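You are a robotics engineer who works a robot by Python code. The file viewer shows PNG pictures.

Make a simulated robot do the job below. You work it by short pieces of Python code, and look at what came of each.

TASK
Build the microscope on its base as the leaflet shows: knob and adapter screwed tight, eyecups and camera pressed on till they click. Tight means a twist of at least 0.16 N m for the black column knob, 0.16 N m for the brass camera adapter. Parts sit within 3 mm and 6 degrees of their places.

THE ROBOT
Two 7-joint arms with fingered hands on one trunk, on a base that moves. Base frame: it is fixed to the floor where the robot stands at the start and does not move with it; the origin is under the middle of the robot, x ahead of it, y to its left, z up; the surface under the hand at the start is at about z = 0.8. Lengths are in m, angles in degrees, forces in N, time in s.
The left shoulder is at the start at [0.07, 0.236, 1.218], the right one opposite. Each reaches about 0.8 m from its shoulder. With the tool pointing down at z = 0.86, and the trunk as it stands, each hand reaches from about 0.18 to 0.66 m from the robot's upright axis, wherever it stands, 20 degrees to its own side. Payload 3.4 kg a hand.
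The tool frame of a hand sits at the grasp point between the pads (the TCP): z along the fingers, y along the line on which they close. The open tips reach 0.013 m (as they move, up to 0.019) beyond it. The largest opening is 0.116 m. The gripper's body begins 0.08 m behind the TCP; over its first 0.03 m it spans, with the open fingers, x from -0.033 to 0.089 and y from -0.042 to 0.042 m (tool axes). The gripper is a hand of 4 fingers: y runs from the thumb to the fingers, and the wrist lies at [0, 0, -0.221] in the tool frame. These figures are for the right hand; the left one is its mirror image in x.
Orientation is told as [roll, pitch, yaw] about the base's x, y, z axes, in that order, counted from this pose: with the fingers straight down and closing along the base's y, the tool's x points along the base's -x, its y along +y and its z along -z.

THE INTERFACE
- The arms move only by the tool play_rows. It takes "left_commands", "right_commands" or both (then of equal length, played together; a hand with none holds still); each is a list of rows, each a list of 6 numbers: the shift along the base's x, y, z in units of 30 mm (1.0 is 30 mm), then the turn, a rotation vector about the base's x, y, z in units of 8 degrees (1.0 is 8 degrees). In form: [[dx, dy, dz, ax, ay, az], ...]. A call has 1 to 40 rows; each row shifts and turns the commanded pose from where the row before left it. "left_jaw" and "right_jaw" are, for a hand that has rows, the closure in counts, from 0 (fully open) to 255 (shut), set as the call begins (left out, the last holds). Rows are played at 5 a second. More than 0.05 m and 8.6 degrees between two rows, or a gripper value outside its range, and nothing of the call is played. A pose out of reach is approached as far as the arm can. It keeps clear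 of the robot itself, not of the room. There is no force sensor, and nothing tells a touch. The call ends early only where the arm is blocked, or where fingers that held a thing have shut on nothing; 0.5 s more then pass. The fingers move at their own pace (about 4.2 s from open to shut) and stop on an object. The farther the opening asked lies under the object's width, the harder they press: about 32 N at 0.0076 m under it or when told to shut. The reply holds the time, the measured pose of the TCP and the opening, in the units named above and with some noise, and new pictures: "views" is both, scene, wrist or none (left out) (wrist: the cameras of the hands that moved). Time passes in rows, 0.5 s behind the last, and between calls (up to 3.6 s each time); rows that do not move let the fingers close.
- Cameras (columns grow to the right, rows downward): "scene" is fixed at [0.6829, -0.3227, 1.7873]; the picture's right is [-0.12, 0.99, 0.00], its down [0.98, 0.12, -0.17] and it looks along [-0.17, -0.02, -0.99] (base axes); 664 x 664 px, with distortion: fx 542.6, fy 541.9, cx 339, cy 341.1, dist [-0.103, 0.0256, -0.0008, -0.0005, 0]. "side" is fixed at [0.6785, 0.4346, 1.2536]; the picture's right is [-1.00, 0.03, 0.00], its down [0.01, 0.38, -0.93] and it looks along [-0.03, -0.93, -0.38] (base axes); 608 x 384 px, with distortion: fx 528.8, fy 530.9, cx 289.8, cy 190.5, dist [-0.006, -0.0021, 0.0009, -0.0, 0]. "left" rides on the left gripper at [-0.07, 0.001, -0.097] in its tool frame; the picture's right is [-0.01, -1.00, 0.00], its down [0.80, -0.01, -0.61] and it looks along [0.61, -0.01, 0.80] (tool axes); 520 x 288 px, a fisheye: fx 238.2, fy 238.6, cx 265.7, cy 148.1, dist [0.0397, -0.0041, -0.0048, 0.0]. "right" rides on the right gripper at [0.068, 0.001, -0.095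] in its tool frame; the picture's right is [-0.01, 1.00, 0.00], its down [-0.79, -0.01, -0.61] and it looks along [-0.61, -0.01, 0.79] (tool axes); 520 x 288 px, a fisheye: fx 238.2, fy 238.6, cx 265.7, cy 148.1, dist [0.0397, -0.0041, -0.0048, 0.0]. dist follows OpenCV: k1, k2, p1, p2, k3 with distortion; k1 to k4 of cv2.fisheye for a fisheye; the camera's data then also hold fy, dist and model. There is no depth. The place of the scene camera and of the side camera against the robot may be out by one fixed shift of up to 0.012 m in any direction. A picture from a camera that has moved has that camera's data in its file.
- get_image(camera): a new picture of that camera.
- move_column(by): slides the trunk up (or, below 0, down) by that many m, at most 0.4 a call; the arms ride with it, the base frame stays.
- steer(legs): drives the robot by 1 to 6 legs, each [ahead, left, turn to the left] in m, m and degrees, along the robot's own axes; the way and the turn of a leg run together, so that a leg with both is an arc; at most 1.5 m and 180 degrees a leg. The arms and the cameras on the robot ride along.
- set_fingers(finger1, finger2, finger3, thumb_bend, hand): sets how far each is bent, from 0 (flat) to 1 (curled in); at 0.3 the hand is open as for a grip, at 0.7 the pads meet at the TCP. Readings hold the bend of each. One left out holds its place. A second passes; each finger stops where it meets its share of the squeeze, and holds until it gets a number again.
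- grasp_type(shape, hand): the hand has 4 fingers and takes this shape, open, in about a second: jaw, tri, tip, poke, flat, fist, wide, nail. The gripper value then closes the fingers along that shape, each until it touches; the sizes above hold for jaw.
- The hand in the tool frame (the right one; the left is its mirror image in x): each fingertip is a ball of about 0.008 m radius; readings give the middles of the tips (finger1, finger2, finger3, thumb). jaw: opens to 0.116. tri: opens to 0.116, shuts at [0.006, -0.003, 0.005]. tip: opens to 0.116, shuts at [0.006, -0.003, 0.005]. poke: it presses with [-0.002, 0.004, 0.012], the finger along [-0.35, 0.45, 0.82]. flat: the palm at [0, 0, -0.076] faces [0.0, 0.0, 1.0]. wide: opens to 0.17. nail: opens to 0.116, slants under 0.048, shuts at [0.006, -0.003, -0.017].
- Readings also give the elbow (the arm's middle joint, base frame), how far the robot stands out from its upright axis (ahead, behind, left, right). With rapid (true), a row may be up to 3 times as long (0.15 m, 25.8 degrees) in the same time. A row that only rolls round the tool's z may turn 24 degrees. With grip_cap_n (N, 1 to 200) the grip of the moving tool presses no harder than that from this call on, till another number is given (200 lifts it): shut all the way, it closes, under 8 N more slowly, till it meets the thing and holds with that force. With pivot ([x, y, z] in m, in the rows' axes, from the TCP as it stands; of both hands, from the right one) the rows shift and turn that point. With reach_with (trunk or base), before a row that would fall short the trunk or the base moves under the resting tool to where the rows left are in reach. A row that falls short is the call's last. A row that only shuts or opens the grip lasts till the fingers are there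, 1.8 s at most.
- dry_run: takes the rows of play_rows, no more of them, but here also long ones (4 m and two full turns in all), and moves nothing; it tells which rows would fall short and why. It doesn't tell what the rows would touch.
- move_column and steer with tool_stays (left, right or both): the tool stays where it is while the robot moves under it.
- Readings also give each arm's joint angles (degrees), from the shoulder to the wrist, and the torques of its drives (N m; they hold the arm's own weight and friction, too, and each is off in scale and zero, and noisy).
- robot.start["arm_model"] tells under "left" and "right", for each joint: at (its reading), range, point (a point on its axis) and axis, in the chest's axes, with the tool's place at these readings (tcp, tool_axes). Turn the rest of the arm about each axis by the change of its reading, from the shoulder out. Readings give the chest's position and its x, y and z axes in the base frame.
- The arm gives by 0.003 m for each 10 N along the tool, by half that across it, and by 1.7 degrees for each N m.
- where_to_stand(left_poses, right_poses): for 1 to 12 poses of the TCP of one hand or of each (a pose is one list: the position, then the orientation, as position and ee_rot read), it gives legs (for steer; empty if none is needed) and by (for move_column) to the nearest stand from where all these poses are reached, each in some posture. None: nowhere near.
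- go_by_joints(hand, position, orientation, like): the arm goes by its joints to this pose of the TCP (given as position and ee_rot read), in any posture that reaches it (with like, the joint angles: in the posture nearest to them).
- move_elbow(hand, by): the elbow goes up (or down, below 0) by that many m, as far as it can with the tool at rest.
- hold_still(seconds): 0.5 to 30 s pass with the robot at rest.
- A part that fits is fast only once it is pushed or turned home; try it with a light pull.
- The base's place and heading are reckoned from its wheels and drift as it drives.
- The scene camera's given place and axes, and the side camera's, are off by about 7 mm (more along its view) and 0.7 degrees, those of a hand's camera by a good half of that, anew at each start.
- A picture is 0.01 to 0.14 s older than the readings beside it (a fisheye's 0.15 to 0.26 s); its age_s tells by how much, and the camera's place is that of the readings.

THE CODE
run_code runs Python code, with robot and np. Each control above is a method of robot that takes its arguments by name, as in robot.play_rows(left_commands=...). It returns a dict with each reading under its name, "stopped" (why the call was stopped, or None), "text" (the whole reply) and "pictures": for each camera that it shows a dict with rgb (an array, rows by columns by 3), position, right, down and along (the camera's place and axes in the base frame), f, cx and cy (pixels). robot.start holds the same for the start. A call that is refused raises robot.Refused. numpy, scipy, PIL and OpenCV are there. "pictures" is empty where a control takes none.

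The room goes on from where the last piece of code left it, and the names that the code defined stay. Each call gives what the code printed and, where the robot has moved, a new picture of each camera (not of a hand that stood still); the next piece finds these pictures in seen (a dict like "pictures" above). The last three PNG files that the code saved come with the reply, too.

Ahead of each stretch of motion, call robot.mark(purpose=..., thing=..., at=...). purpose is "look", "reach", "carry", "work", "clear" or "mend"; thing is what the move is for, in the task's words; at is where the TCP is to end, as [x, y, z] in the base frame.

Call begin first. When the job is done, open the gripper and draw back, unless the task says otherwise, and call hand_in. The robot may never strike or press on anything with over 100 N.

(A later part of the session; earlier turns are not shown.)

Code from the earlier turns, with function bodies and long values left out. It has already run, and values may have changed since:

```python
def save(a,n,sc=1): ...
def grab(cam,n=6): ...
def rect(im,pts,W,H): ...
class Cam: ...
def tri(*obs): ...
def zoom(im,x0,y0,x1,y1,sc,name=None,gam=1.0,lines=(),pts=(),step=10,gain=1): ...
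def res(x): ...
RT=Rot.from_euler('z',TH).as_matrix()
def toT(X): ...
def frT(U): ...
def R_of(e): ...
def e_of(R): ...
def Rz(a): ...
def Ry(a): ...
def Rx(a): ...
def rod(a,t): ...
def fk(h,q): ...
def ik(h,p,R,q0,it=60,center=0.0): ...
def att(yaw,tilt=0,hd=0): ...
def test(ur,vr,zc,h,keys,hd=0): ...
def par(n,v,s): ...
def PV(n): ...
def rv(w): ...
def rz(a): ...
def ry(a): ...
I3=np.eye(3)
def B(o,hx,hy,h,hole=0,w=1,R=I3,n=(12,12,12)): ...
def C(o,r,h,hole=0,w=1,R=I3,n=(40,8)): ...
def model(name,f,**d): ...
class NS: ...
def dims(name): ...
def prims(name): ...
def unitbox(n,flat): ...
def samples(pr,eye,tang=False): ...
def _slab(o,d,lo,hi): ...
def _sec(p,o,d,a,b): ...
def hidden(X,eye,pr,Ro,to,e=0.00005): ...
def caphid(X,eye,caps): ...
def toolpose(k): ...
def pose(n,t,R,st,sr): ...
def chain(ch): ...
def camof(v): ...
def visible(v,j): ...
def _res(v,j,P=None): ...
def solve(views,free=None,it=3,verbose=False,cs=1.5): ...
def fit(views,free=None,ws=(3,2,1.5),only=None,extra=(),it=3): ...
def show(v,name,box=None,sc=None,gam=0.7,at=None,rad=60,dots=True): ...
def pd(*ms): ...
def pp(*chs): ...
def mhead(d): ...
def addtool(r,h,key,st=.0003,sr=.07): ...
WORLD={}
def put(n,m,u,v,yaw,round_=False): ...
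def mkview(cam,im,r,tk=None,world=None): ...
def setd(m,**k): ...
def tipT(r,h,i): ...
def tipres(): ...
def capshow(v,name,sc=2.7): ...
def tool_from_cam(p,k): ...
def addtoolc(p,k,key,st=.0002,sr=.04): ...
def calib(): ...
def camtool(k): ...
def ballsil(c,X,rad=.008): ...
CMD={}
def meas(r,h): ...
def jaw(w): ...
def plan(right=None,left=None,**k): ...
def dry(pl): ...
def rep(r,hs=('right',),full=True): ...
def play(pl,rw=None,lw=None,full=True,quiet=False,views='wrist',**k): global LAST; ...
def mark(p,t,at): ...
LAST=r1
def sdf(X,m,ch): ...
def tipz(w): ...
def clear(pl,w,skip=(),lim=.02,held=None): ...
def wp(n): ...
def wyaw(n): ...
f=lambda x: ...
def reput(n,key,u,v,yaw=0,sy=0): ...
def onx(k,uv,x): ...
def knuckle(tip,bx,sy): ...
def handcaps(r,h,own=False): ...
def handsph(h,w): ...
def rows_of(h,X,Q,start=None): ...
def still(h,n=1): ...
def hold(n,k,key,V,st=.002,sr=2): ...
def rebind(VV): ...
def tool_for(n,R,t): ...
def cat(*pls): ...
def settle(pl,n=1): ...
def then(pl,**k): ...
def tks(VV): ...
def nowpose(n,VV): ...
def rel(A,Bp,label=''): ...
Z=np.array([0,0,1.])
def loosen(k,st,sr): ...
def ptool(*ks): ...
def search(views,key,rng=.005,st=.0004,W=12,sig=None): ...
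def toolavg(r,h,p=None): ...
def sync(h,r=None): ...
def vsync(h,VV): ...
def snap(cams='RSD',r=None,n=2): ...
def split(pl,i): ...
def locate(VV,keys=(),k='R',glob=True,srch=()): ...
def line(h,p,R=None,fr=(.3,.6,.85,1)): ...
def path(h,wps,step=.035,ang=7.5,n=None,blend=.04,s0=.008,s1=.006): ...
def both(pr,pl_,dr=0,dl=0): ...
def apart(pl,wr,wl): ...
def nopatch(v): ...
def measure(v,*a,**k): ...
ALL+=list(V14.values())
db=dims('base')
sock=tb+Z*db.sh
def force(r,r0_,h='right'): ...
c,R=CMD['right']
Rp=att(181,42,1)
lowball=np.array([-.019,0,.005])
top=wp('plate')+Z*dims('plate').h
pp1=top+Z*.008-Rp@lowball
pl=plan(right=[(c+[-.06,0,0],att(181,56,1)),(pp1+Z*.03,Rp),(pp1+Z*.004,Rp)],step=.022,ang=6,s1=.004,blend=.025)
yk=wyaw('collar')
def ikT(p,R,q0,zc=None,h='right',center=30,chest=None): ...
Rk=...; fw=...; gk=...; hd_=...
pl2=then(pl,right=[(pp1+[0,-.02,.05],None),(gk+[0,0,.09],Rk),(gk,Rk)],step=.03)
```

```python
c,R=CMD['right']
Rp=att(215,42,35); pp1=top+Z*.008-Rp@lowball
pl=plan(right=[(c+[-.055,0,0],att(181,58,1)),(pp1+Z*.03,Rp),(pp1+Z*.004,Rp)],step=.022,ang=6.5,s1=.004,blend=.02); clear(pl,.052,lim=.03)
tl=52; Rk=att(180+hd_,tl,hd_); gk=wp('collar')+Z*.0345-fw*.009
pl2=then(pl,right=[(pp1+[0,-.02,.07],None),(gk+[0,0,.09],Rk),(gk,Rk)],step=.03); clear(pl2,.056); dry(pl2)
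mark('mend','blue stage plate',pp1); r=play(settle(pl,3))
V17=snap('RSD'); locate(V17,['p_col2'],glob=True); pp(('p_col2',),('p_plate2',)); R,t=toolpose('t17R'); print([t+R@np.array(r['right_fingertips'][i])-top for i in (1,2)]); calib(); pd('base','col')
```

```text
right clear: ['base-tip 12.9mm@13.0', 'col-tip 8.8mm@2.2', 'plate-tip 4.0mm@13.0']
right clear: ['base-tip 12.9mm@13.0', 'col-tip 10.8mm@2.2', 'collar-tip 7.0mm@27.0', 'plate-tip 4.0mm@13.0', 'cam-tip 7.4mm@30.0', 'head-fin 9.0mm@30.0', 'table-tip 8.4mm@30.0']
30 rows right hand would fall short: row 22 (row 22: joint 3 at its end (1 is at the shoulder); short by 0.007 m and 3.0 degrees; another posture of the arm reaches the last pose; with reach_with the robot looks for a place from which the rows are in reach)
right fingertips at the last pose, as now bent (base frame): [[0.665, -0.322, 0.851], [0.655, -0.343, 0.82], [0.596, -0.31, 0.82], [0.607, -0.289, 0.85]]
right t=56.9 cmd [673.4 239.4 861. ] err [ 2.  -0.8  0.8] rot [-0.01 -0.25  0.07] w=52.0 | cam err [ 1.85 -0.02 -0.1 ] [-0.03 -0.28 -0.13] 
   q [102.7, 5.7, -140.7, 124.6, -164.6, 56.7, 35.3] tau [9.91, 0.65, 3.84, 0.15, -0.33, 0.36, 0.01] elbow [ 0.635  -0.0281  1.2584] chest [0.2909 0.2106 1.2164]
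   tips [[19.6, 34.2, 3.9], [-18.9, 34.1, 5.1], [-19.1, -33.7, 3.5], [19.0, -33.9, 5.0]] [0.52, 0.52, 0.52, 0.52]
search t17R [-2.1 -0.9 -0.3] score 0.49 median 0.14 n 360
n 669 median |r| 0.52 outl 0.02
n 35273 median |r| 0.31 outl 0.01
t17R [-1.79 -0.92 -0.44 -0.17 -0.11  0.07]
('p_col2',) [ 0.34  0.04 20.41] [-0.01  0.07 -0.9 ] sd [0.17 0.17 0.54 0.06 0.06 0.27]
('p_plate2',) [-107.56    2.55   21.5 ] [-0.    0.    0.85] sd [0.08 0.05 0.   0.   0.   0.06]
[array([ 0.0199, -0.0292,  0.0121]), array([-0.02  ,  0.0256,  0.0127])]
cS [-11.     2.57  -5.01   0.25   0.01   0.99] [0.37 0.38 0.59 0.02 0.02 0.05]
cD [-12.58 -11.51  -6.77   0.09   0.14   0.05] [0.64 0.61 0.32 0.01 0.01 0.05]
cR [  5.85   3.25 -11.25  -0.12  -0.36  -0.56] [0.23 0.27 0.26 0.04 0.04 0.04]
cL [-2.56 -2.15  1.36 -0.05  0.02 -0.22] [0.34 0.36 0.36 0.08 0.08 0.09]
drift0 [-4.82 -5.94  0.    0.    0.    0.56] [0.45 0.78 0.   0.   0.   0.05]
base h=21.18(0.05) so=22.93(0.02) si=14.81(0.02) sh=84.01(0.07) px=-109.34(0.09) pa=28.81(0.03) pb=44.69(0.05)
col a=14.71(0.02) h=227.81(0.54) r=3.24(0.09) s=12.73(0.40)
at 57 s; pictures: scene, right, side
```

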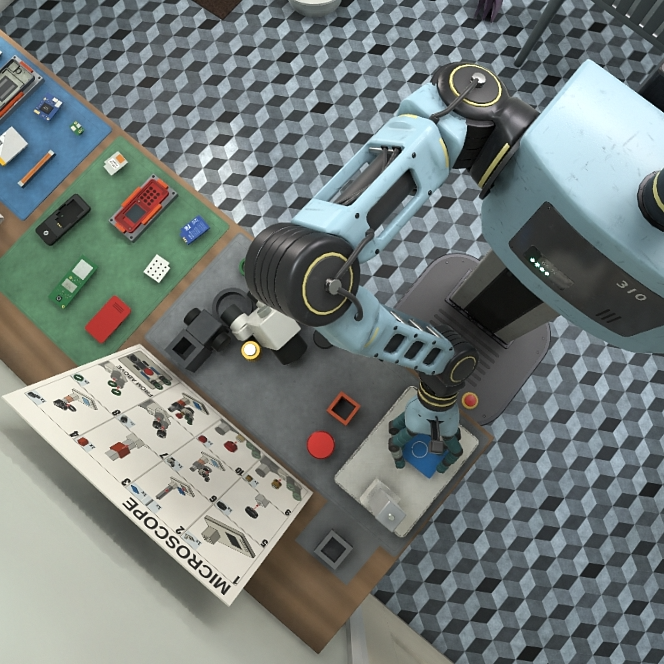

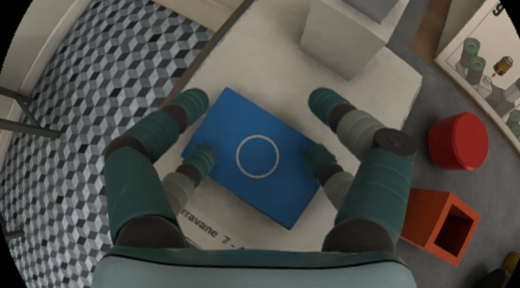

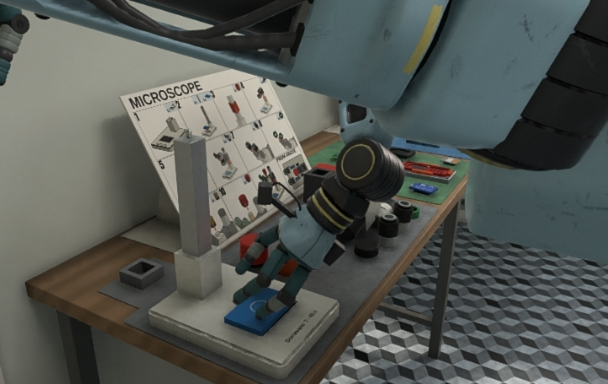

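```python
c,R=CMD['right']; d=np.array([-.0018,-.0026,0])
r=play(settle({'right':(np.array([c-Z*.003,c-Z*.0052,c-Z*.006,c-Z*.006,c-Z*.006+d*.5,c-Z*.006+d]),np.array([R]*4+[Rz(-.4)@R,Rz(-.8)@R]))},4))
print(force(r,V17['R']['r']))
def newpose(n,key,st,sr):
    m,ch=WORLD[n]; R,t=chain(ch[-1:]); pose(key,t,R,st,sr); WORLD[n]=(m,ch[:-1]+(key,))
newpose('plate','p_plate3',[.004,.004,0],[0,0,2]); PV('p_plate3')[:2]+=d[:2]*.7
V18=snap('RSD'); locate(V18,['p_plate3'],glob=False); pp(('p_plate3',)); show(V18['R'],'a.png',(140,60,380,250))
```

```text
right t=59.5 cmd [671.6 236.8 855. ] err [ 1.6 -0.6  3.1] rot [-0.42 -0.04 -0.23] w=52.0 | cam err [ 1.48 -1.59  3.97] [-0.65 -0.02 -0.28] 
   q [103.2, 4.4, -141.4, 124.4, -163.5, 57.0, 36.9] tau [9.04, -0.08, 2.33, 0.27, 0.06, 0.18, -0.13] elbow [ 0.6368 -0.0185  1.2583] chest [0.2905 0.2106 1.2164]
   tips [[19.6, 34.2, 3.9], [-18.9, 34.1, 5.1], [-19.4, -34.0, 5.1], [19.0, -33.9, 5.0]] [0.52, 0.52, 0.52, 0.52]
[-0.3  0.6  3.5]
search t18R [-0.6 -0.3 -0. ] score 0.45 median 0.16 n 316
n 442 median |r| 0.42 outl 0.0
t18R [-0.53 -0.34 -0.32 -0.16 -0.01  0.04]
('p_plate3',) [-108.1     1.49   21.5 ] [-0.    0.    1.02] sd [0.06 0.07 0.   0.   0.   0.09]
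at 60 s; pictures: scene, side, a.png
```

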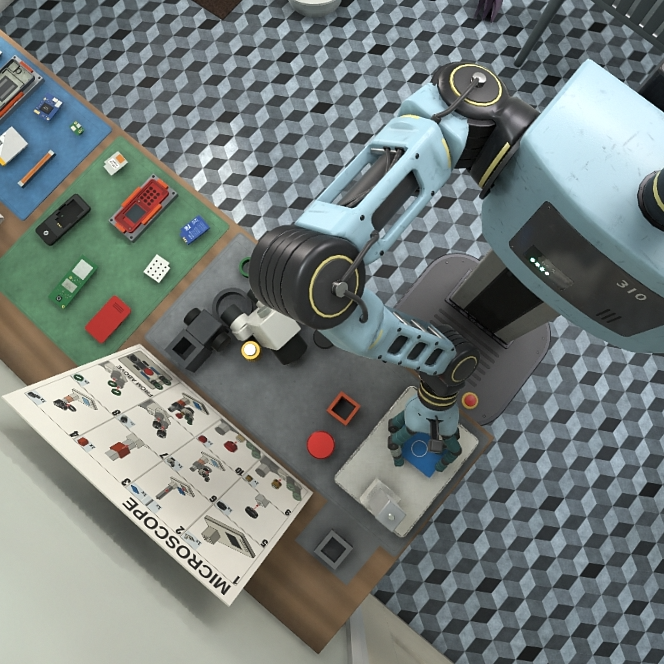

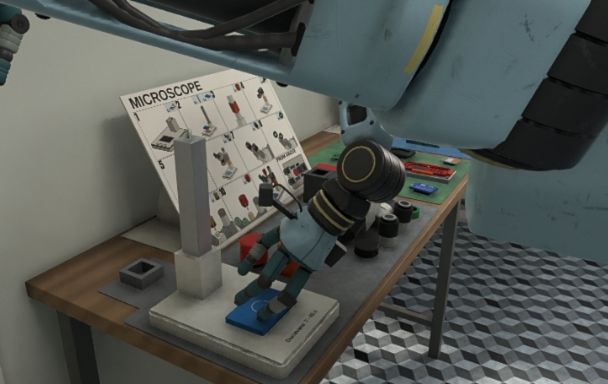

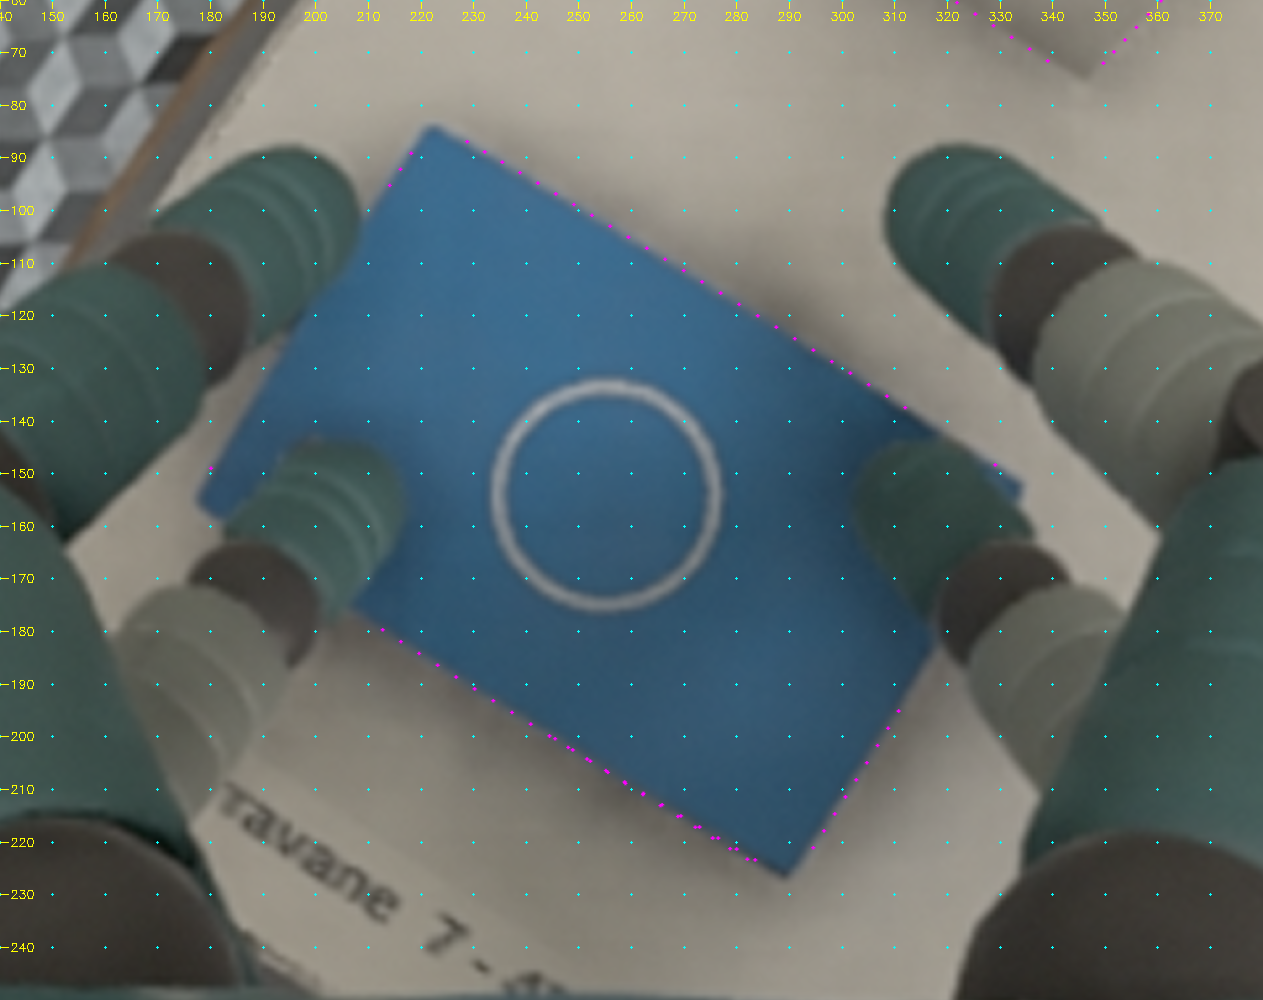

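```python
c,R=CMD['right']; d=np.array([-.0014,-.0016,0])
r=play(settle({'right':(np.array([c+d*.5,c+d,c+d,c+d,c+d*.8+Z*.002,c+d*.6+Z*.005,c+Z*.012]),np.array([R]*7))},3),full=False)
newpose('plate','p_plate4',[.004,.004,0],[0,0,2]); PV('p_plate4')[:2]+=d[:2]
V19=snap('RSD'); locate(V19,['p_plate4'],glob=False); pp(('p_plate4',)); show(V19['R'],'a.png',(140,60,380,250))
pl2=plan(right=[(c+[0.01,-.03,.075],att(228,38,48)),(gk+[0,0,.085],Rk),(gk+Z*.055,Rk)],step=.028,s1=.004); clear(pl2,.056); dry(then(pl2,right=[(gk,Rk)]))
```

```text
right t=62.3 cmd [671.6 236.8 867. ] err [ 1.1 -2.1  2.3] rot [-0.78 -0.17 -0.27] w=52.0 | cam err [ 1.01 -1.89  1.78] [-0.81 -0.15 -0.19] 
search t19R [-0.6  0.3 -0. ] score 0.44 median 0.17 n 347
n 516 median |r| 0.68 outl 0.02
t19R [-0.58  0.02 -0.07 -0.02  0.14  0.08]
('p_plate4',) [-108.56   -0.15   21.5 ] [-0.    0.    0.17] sd [0.06 0.06 0.   0.   0.   0.1 ]
right clear: ['base-tip 18.6mm@0.0', 'collar-tip 14.7mm@14.0', 'plate-tip 9.7mm@0.0']
19 rows right hand would fall short: row 8 (row 8: joint 3 at its end (1 is at the shoulder); short by 0.016 m and 6.0 degrees; another posture of the arm reaches the last pose; with reach_with the robot looks for a place from which the rows are in reach)
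right fingertips at the last pose, as now bent (base frame): [[0.666, -0.324, 0.852], [0.655, -0.344, 0.821], [0.596, -0.311, 0.822], [0.608, -0.29, 0.851]]
at 62 s; pictures: scene, right, side, a.png
```

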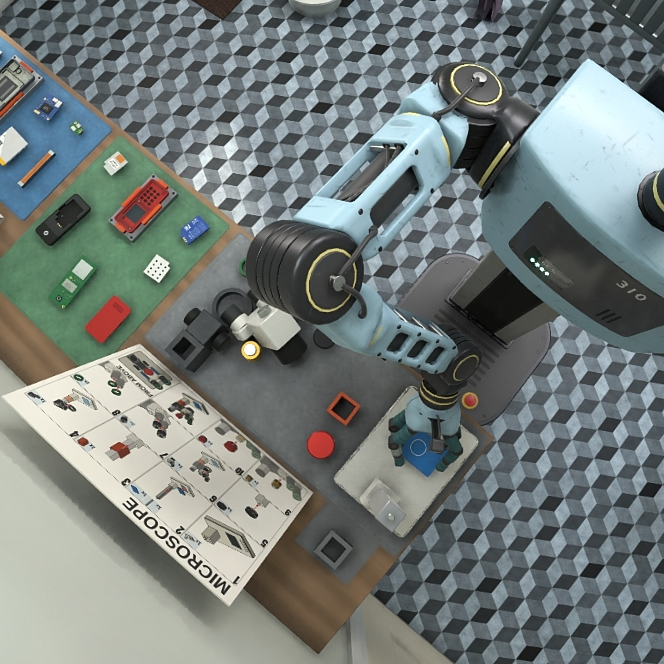

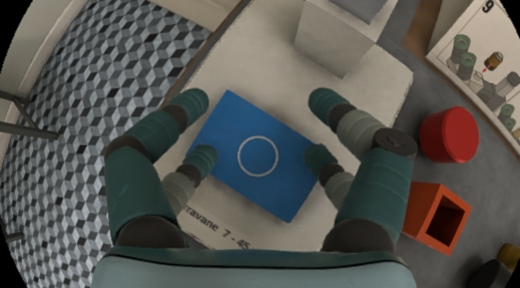

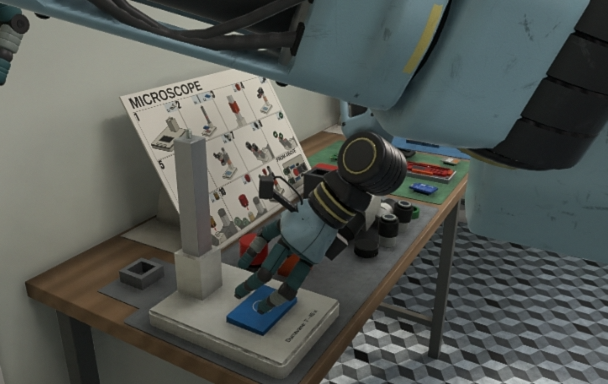

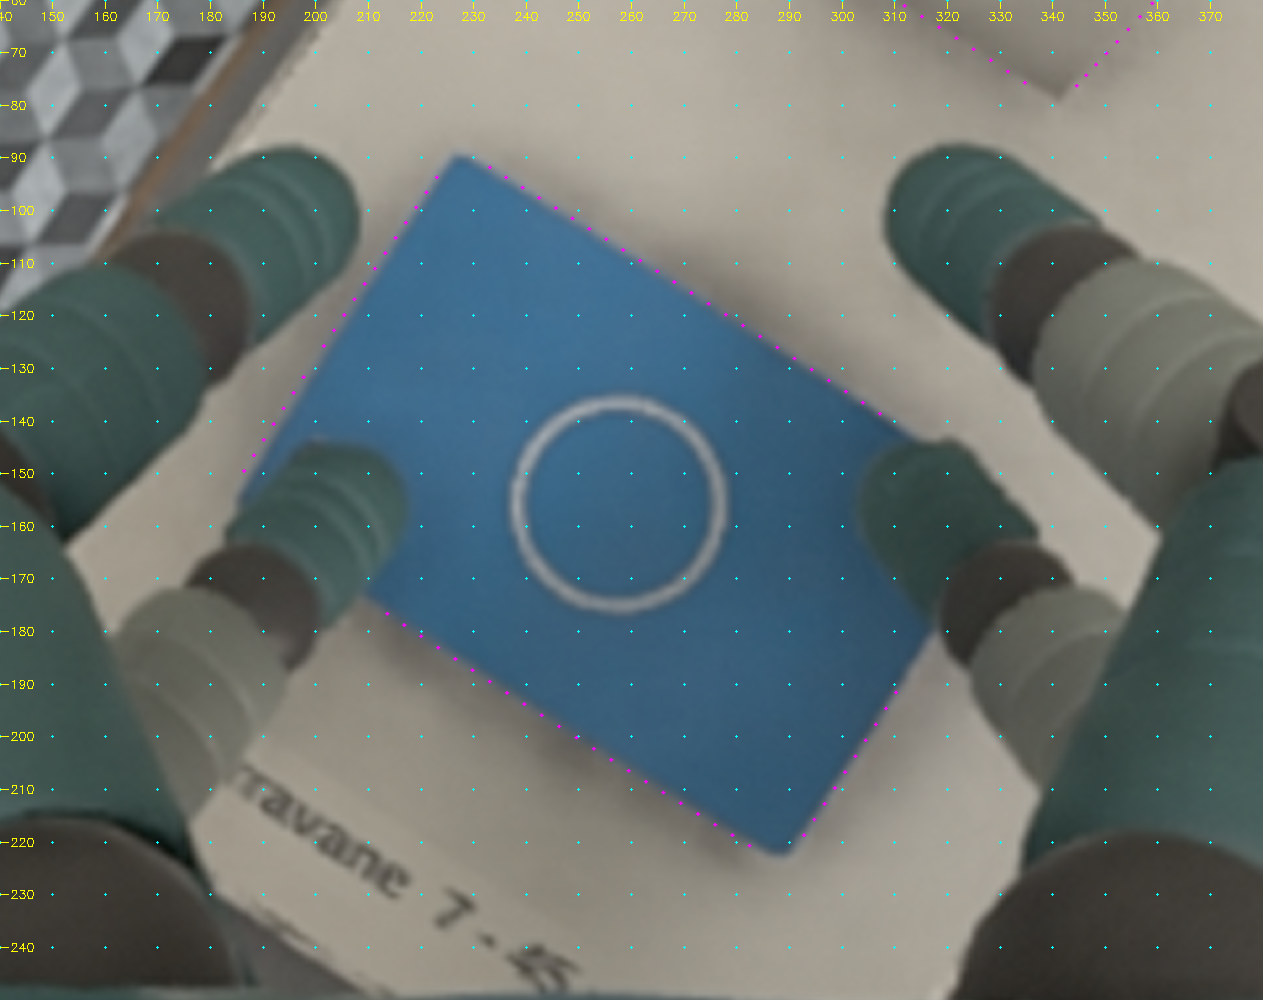

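```python
vsync('right',V19); c,R=CMD['right']
yk=wyaw('collar'); hd_=yk+90; Rk=att(180+hd_,52,hd_); gk=wp('collar')+Z*.0345-fw*.009
pl2=plan(right=[(c+[0.003,-.02,.04],att(218,36,42)),((.705,.13,.925),att(245,38,75)),(gk+Z*.085,Rk),(gk+Z*.055,Rk)],step=.028,s1=.004,ang=7,blend=.02); clear(pl2,.056,lim=.035); dry(then(pl2,right=[(gk,Rk)]))
```

```text
vsync [ 0.46 -1.98  1.95] [-0.81 -0.03 -0.15]
right clear: ['base-tip 20.2mm@0.0', 'collar-tip 15.0mm@15.0', 'plate-tip 11.3mm@0.0', 'cam-tip 28.2mm@15.0']
20 rows every row is in reach
right fingertips at the last pose, as now bent (base frame): [[0.667, -0.322, 0.85], [0.656, -0.342, 0.819], [0.596, -0.309, 0.82], [0.608, -0.288, 0.85]]
at 62 s; pictures: scene, side
```

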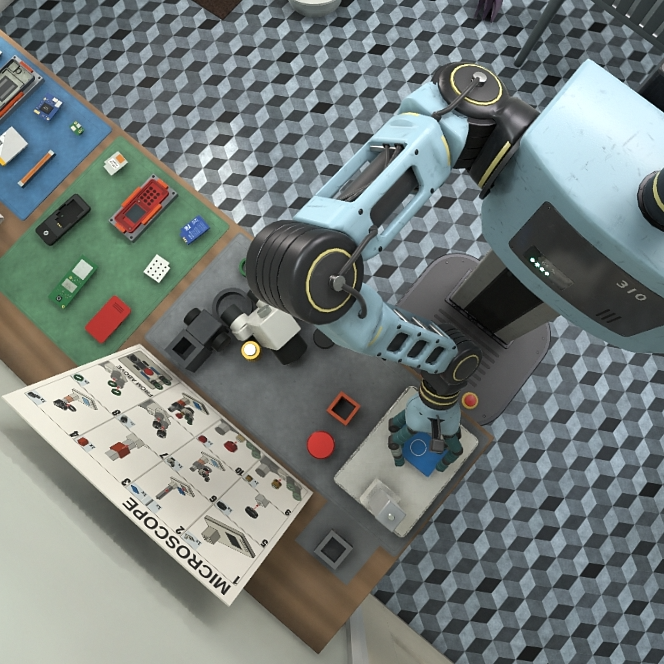

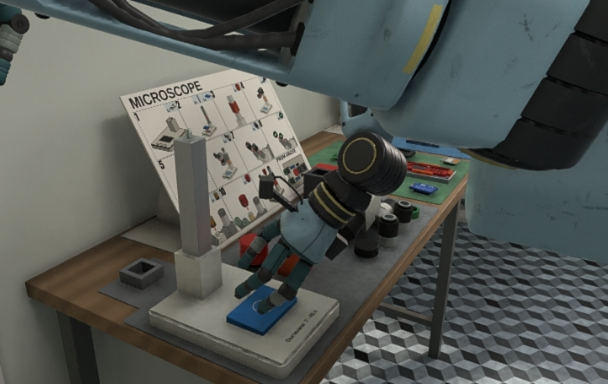

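```python
pl2=plan(right=[(c+[0.003,-.02,.045],att(218,36,42)),((.705,.13,.935),att(245,38,75)),(gk+Z*.09,Rk),(gk+Z*.055,Rk)],step=.024,s1=.004,ang=5.5,blend=.02)
mark('reach','orange collar',gk); r=play(settle(pl2,3),rw=.056)
V20=snap('RSD'); locate(V20,[],glob=True); pp(WORLD['collar'][1],('p_plate4',)); show(V20['R'],'a.png'); show(V20['D'],'b.png',(260,110,440,290),dots=False)
```

```text
right t=68.0 cmd [700.   79.4 892.8] err [ 1.   1.5 -1.1] rot [ 0.28  0.39 -0.24] w=56.0 | cam err [0.91 1.63 0.03] [ 0.34  0.35 -0.2 ] 
   q [49.0, 66.1, -75.1, 104.1, -56.1, 50.1, -172.0] tau [8.74, 4.04, 5.62, 1.94, 0.55, -0.08, 0.0] elbow [ 0.4779 -0.2609  1.1348] chest [0.2906 0.2079 1.2174]
   tips [[18.8, 36.3, 3.7], [-19.5, 36.1, 4.2], [-19.3, -34.3, 3.2], [18.4, -35.9, 5.2]] [0.51, 0.51, 0.51, 0.51]
search t20R [-0.6 -0.9  0.3] score 0.46 median 0.18 n 534
n 447 median |r| 0.55 outl 0.01
n 38397 median |r| 0.31 outl 0.01
t20R [-0.05 -0.95 -0.08  0.06 -0.01  0.17]
('tab', 'p_collar') [699.27  88.48 803.24] [-0.    0.    4.14] sd [0.24 0.26 0.   0.   0.   0.08]
('p_plate4',) [-107.94   -0.52   21.5 ] [-0.    0.    0.27] sd [0.09 0.07 0.   0.   0.   0.09]
at 68 s; pictures: scene, right, side, a.png, b.png
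```

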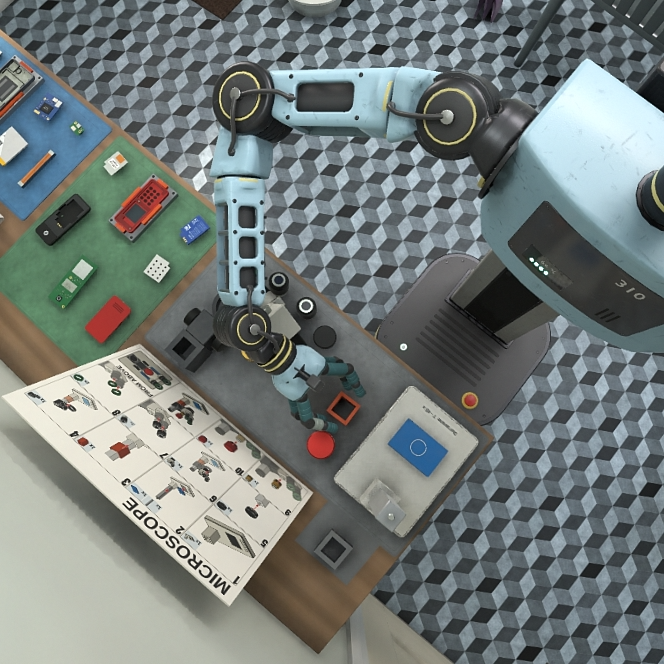

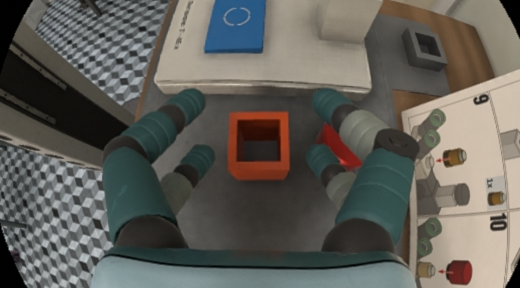

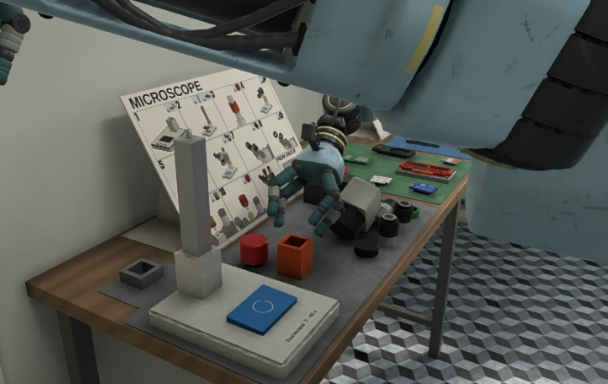

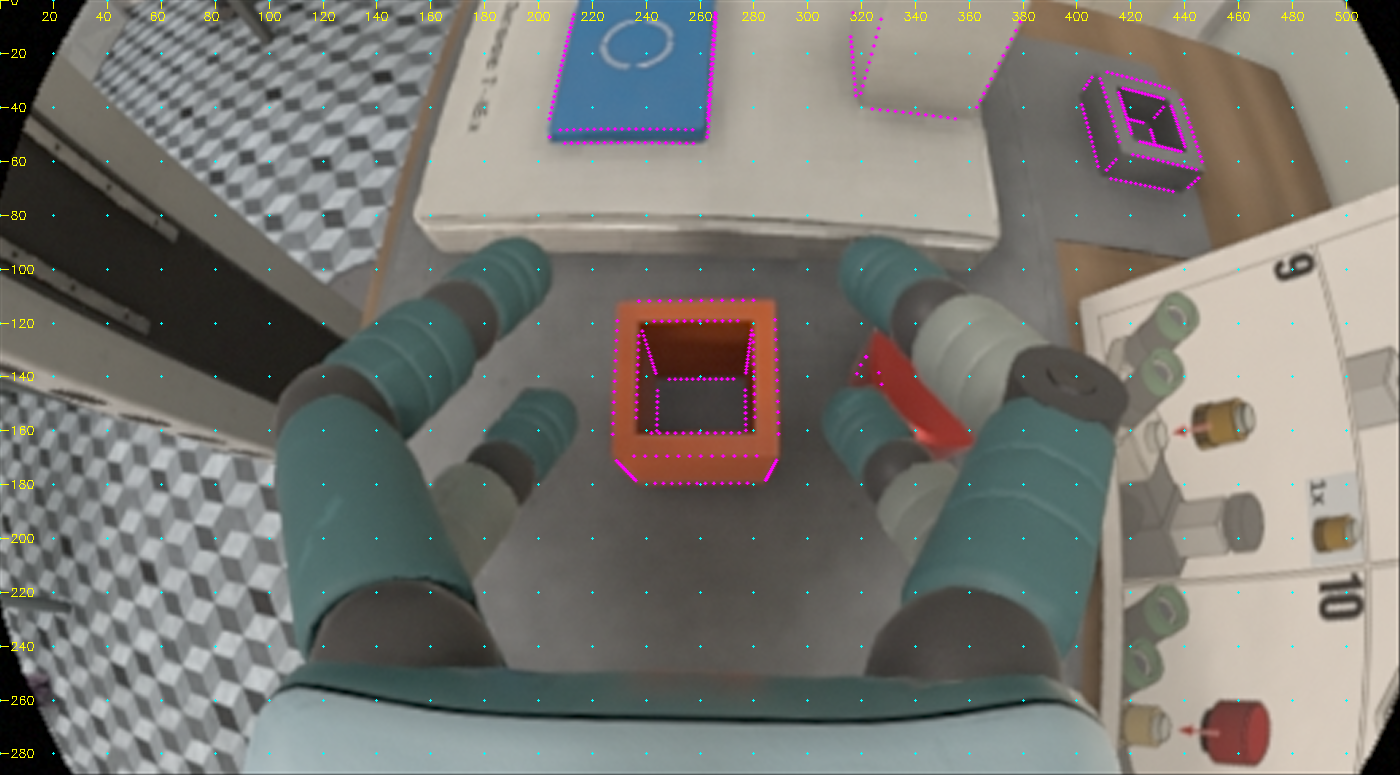

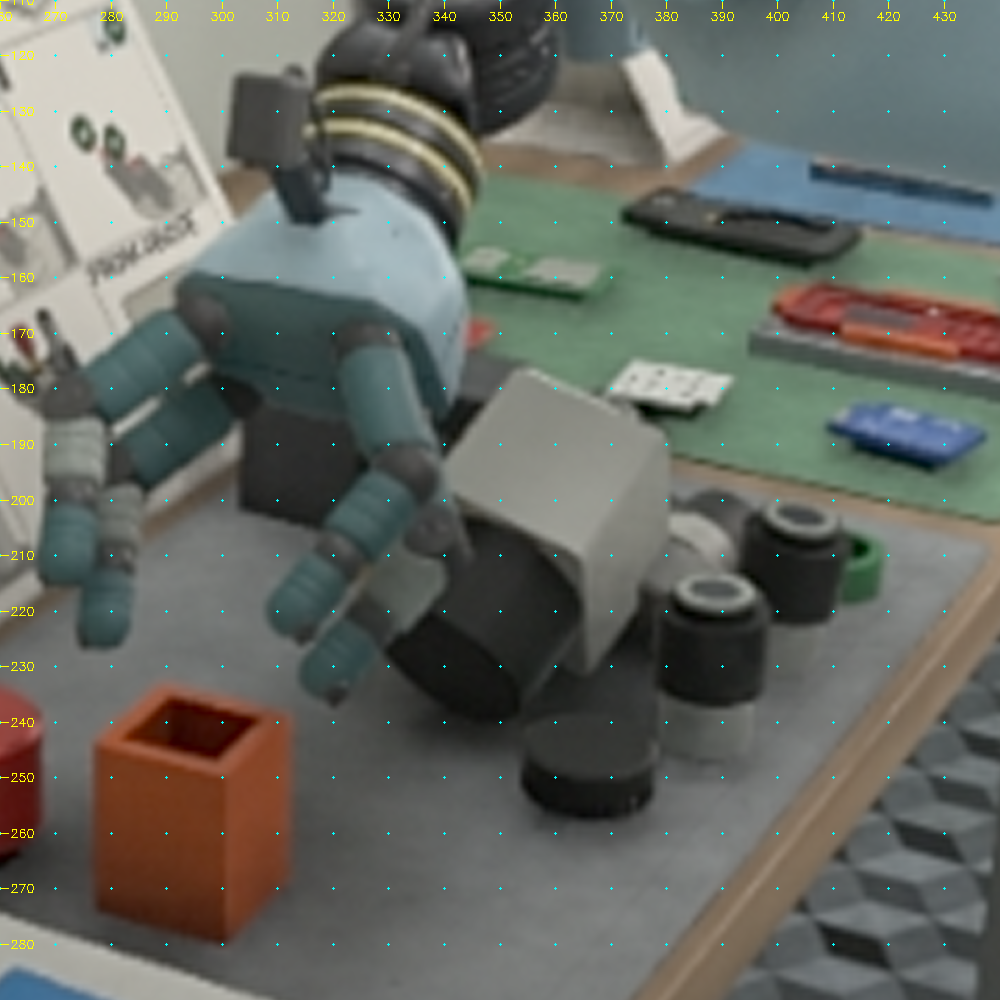

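```python
vsync('right',V20); yk=wyaw('collar'); hd_=yk+90; Rk=att(180+hd_,52,hd_); gk=wp('collar')+Z*.0355-fw*.008
pl=plan(right=[(gk,Rk)],step=.011,s0=.006,s1=.003); clear(pl,.056)
r=play(settle(pl,3)); V21=snap('R'); locate(V21,[],glob=False); e=toolpose('t21R')[1]-gk; print(e)
assert np.abs(e).max()<.003
vsync('right',V21)
r=play(settle(line('right',gk,Rk,(1,)),5),rw=0,grip_cap_n=12)
V22=snap('RSD'); hold('collar','R','g_collar',V22['R']); rebind(V22); locate(V22,['g_collar'],glob=False,srch=['g_collar']); pp(V22['R']['W']['collar'][1]); show(V22['R'],'a.png')
```

```text
vsync [ 0.91  0.6  -0.61] [ 0.37  0.36 -0.05]
right clear: ['collar-tip 6.4mm@2.2', 'cam-tip 7.8mm@7.0', 'head-fin 10.1mm@7.0', 'table-tip 9.4mm@7.0']
right t=70.7 cmd [699.9  80.5 838.7] err [ 0.7 -0.1  0.3] rot [-0.11  0.18 -0.2 ] w=56.0 | cam err [2.59 0.94 1.07] [-0.04  0.17 -0.05] 
   q [21.7, 54.3, -46.1, 96.4, -72.5, 59.2, -172.4] tau [8.19, 5.56, 4.85, 2.93, 0.66, -0.03, -0.01] elbow [ 0.4534 -0.2335  1.0591] chest [0.2918 0.2079 1.2182]
   tips [[18.8, 36.3, 3.7], [-19.5, 36.1, 4.2], [-19.3, -34.3, 3.2], [18.4, -35.9, 5.2]] [0.51, 0.51, 0.51, 0.51]
search t21R [-0.9 -0.3 -0. ] score 0.50 median 0.14 n 383
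n 331 median |r| 0.3 outl 0.01
t21R [-0.96 -0.08 -0.67  0.08 -0.13  0.09]
[0.0007 0.0004 0.    ]
vsync [0.7  0.35 0.  ] [ 0.    0.05 -0.04]
right t=72.5 cmd [699.9  80.5 838.7] err [-0.6  0.1  1.1] rot [-0.11  0.18 -0.2 ] w=37.6 | cam err [-0.47 -0.68  0.51] [-0.14  0.06 -0.03] 
   q [21.5, 54.6, -46.0, 96.7, -72.5, 59.1, -172.4] tau [8.04, 5.12, 4.95, 2.74, 0.63, -0.05, 0.01] elbow [ 0.455  -0.2329  1.061 ] chest [0.2918 0.2079 1.2182]
   tips [[19.0, 26.7, 5.0], [-18.6, 26.6, 4.5], [-18.6, -26.3, 3.6], [19.6, -25.9, 4.0]] [0.57, 0.57, 0.58, 0.57]
search g_collar [ 0.3  0.3 -0.6] score 0.48 median 0.08 n 151
search t22R [-0. -0. -0.] score 0.55 median 0.23 n 474
n 591 median |r| 0.21 outl 0.01
t22R [ 0.1   0.19 -0.54  0.17 -0.09  0.08]
('t22R', 'g_collar') [699.26  88.43 803.57] [0.18 0.66 4.6 ] sd [0.07 0.12 0.12 0.12 0.07 0.13]
at 73 s; pictures: scene, right, side, a.png
```

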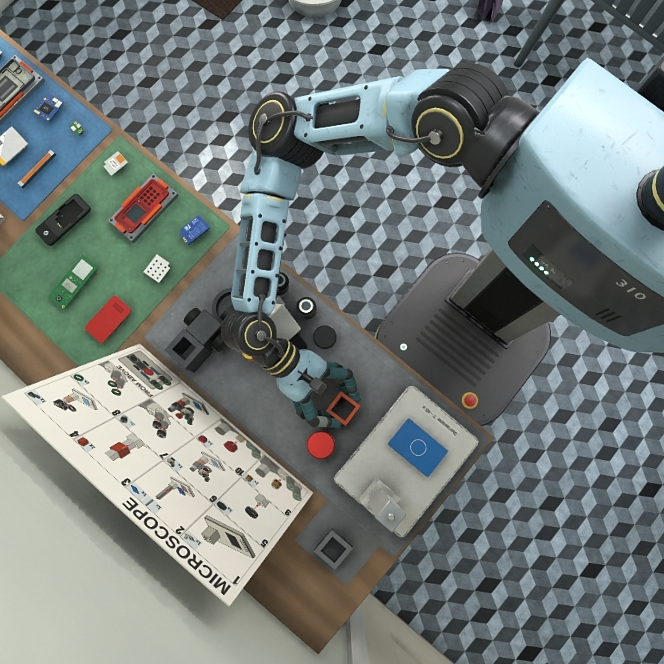

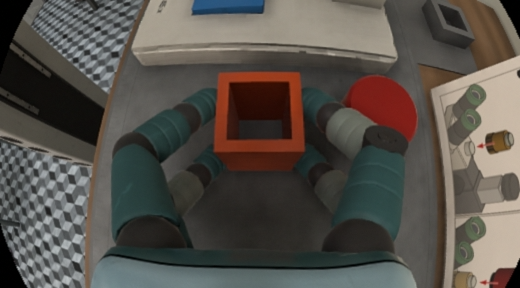

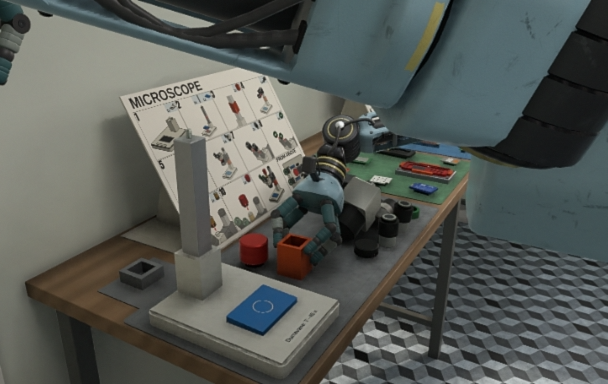

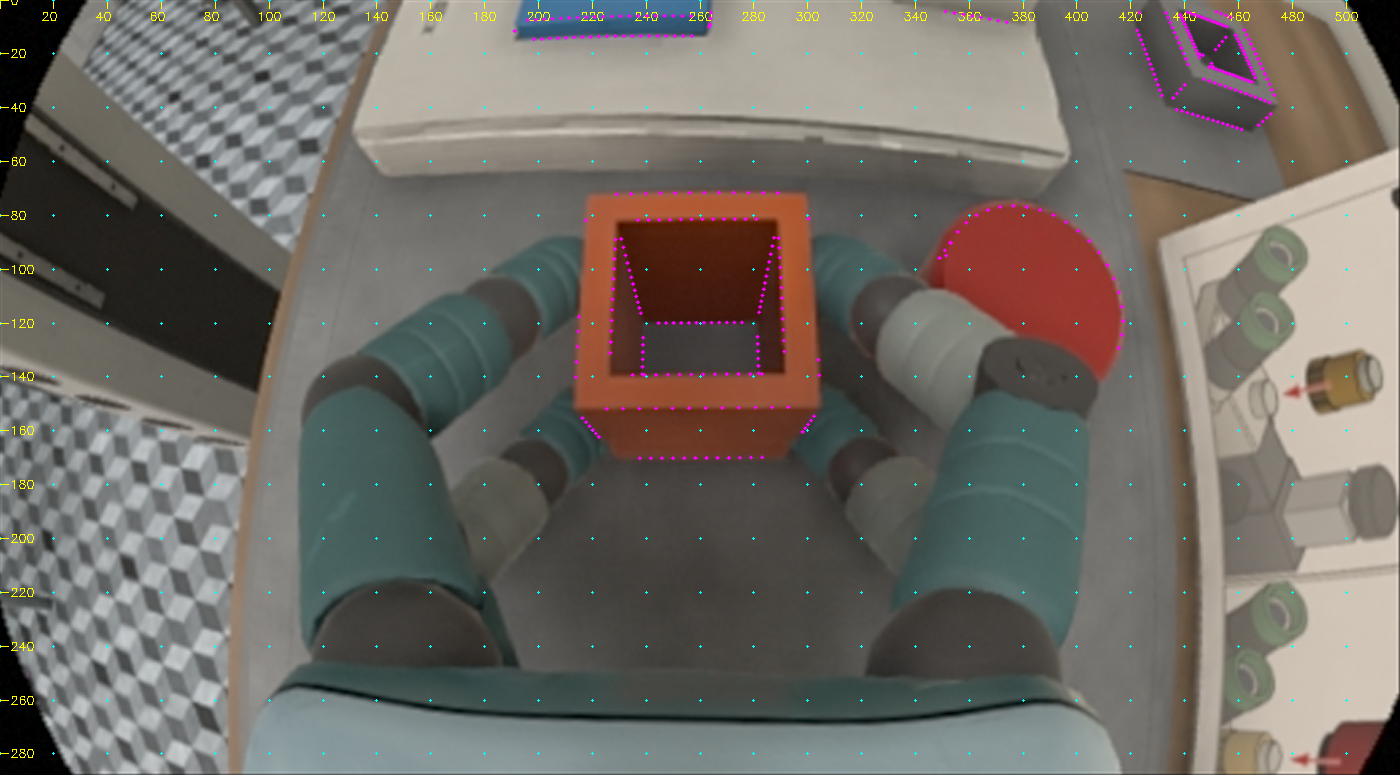

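```python
ALL+=list(V22.values())
def coltop():
    R,t=chain(WORLD['col'][1]); return R,t+R[:,2]*dims('col').h
Rc,tc=coltop(); print(tc); Rb,tb=chain(WORLD['base'][1])
vsync('right',V22); c,_=CMD['right']; p,R=tool_for('collar',Rb,tc+Z*.006)
pl=plan(right=[(c+Z*.08,None),(p+[-.025,-.085,.04],R),(p+Z*.04,R),(p,R)],step=.028,s0=.005,s1=.003,blend=.025); clear(pl,.038,lim=.03)
mark('carry','orange collar',p-Z*.17); r=play(settle(pl,3))
V23=snap('RSD'); locate(V23,['g_collar','p_col2'],glob=True); rel(nowpose('collar',V23),coltop()); pp(('p_col2',)); pd('collar','col')
def tri3(VV,at,name='a.png',rad=(45,35,35),k='R'):
    save(np.hstack([show(VV[c],None,at=at,rad=r_,sc=520/(2*r_))[:515,:515] for c,r_ in zip((k,'D','S'),rad) if c in VV]),name)
tri3(V23,tc+Z*.015,rad=(60,35,35))
```

```text
[0.773  0.2329 1.0509]
vsync [-0.41 -0.13  0.25] [ 0.04  0.03 -0.04]
right clear: ['col-held 6.0mm@21.0', 'col-tip 18.5mm@21.0', 'cam-mid 15.4mm@0.0', 'head-fin 9.9mm@0.0', 'table-held 0.0mm@0.0', 'table-tip 9.7mm@0.0']
right t=78.9 cmd [ 772.3  225.  1092.4] err [ 0.1 -0.  -1.4] rot [-0.02  0.19 -0.13] w=38.1 | cam err [ 0.11  0.86 -0.58] [-0.06  0.14 -0.1 ] 
   q [59.3, 35.1, -48.7, 101.1, -82.8, 71.7, -125.4] tau [12.79, 1.08, 6.21, 1.87, 0.52, -0.52, -0.01] elbow [ 0.5793 -0.1574  1.1098] chest [0.2908 0.2084 1.2169]
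   tips [[19.3, 25.9, 4.3], [-18.8, 26.0, 4.9], [-18.6, -26.3, 3.6], [19.6, -25.9, 4.0]] [0.57, 0.58, 0.58, 0.57]
search t23R [-1.5 -0.6 -0.9] score 0.47 median 0.20 n 334
n 591 median |r| 0.5 outl 0.04
n 43832 median |r| 0.31 outl 0.01
t23R [-1.17 -0.58 -0.73 -0.06 -0.02  0.07]
 rel mm [-1.46  0.09  4.05] deg [-0.24 -0.08  0.66] axis [-0.09  0.24]
('p_col2',) [-0.14  0.52 20.02] [ 0.22  0.21 -0.83] sd [0.1  0.13 0.5  0.04 0.03 0.14]
collar a=20.98(0.02) h=54.28(0.05) i=15.13(0.02)
col a=14.69(0.01) h=227.69(0.51) r=3.20(0.07) s=12.71(0.33)
at 79 s; pictures: scene, right, side, a.png
```

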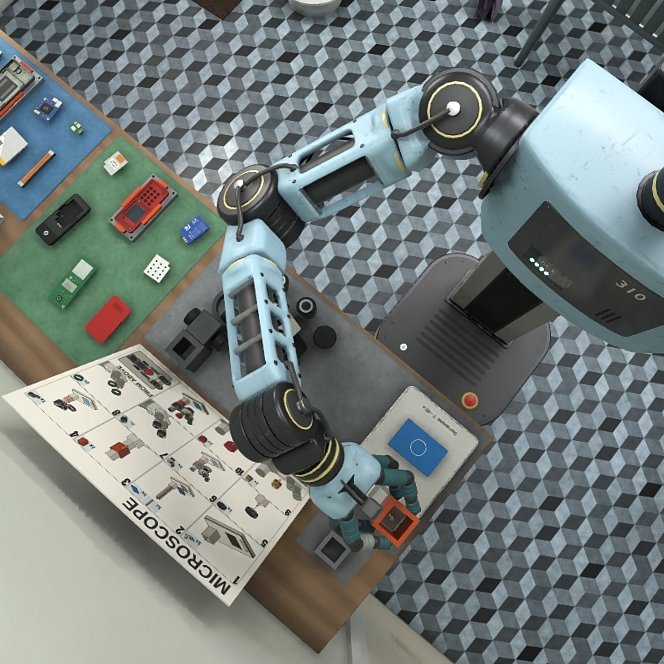

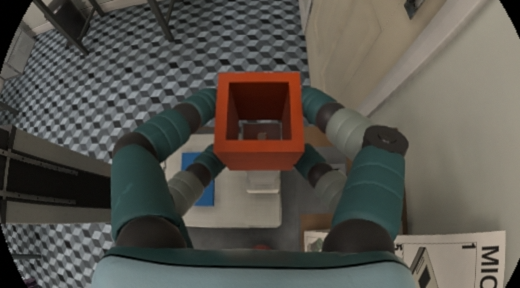

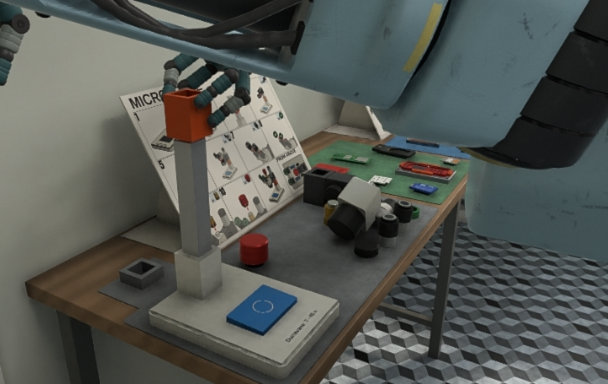

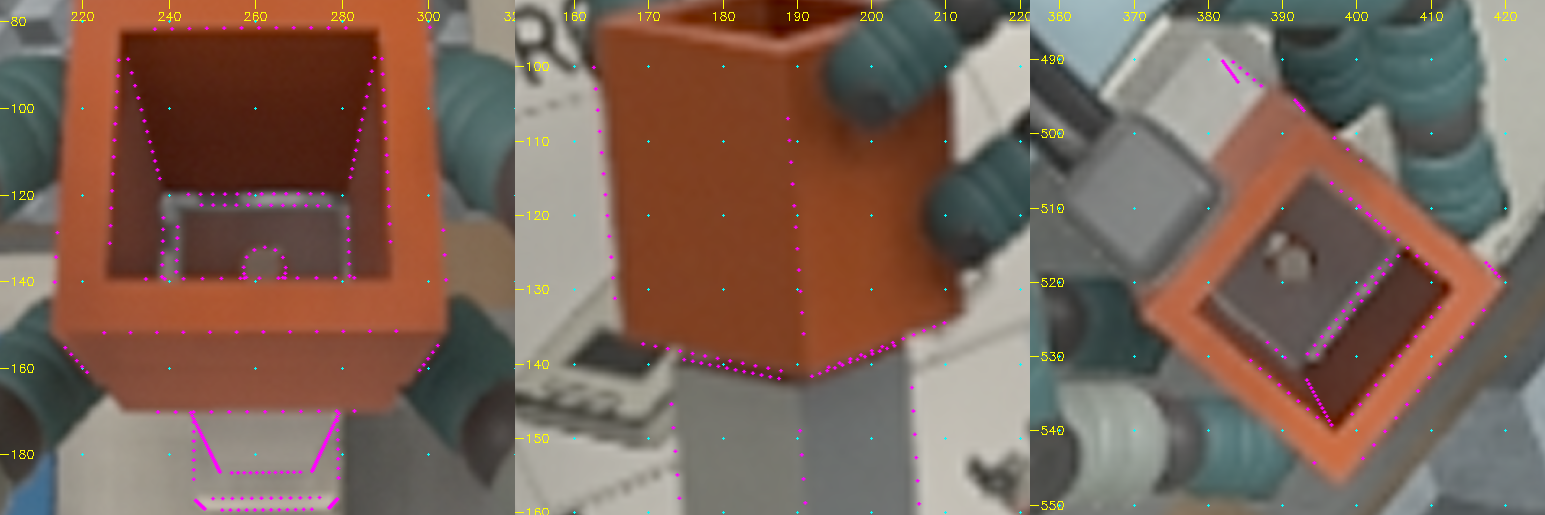

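```python
vsync('right',V23); Rc,tc=coltop(); p,R=tool_for('collar',Rc,tc+[-.0002,0,0])
r=play(settle({'right':(np.array([p+Z*z for z in (.0035,.003,.0015,0,-.002,-.005)]),np.array([R]*6))},4)); print(force(r,V23['R']['r']))
V24=snap('RSD'); locate(V24,[],glob=False); rel(nowpose('collar',V24),coltop()); tri3(V24,tc+Z*.015,rad=(60,35,35))
```

```text
vsync [-1.05 -0.17 -1.7 ] [-0.1   0.14 -0.04]
right t=81.5 cmd [ 772.5  224.6 1081.6] err [1.5 0.  1.9] rot [ 0.04 -0.41  0.  ] w=38.1 | cam err [-0.32  1.07  1.61] [ 0.14 -0.37  0.1 ] 
   q [58.0, 35.5, -49.0, 101.4, -83.6, 70.3, -126.0] tau [12.4, 0.53, 5.93, 1.92, 0.46, -0.59, 0.0] elbow [ 0.5785 -0.162   1.1107] chest [0.2908 0.2084 1.2169]
   tips [[19.3, 25.9, 4.3], [-18.8, 26.0, 4.9], [-18.6, -26.3, 3.6], [19.6, -25.9, 4.0]] [0.57, 0.58, 0.58, 0.57]
[-0.4 -1.3  0.8]
search t24R [-0.6 -0.6 -1.5] score 0.49 median 0.20 n 341
n 430 median |r| 0.43 outl 0.02
t24R [-0.49 -0.38 -1.39 -0.11 -0.02  0.04]
 rel mm [ 0.16  0.13 -4.62] deg [-0.02 -0.41  0.1 ] axis [-0.41  0.02]
at 82 s; pictures: scene, right, side, a.png
```

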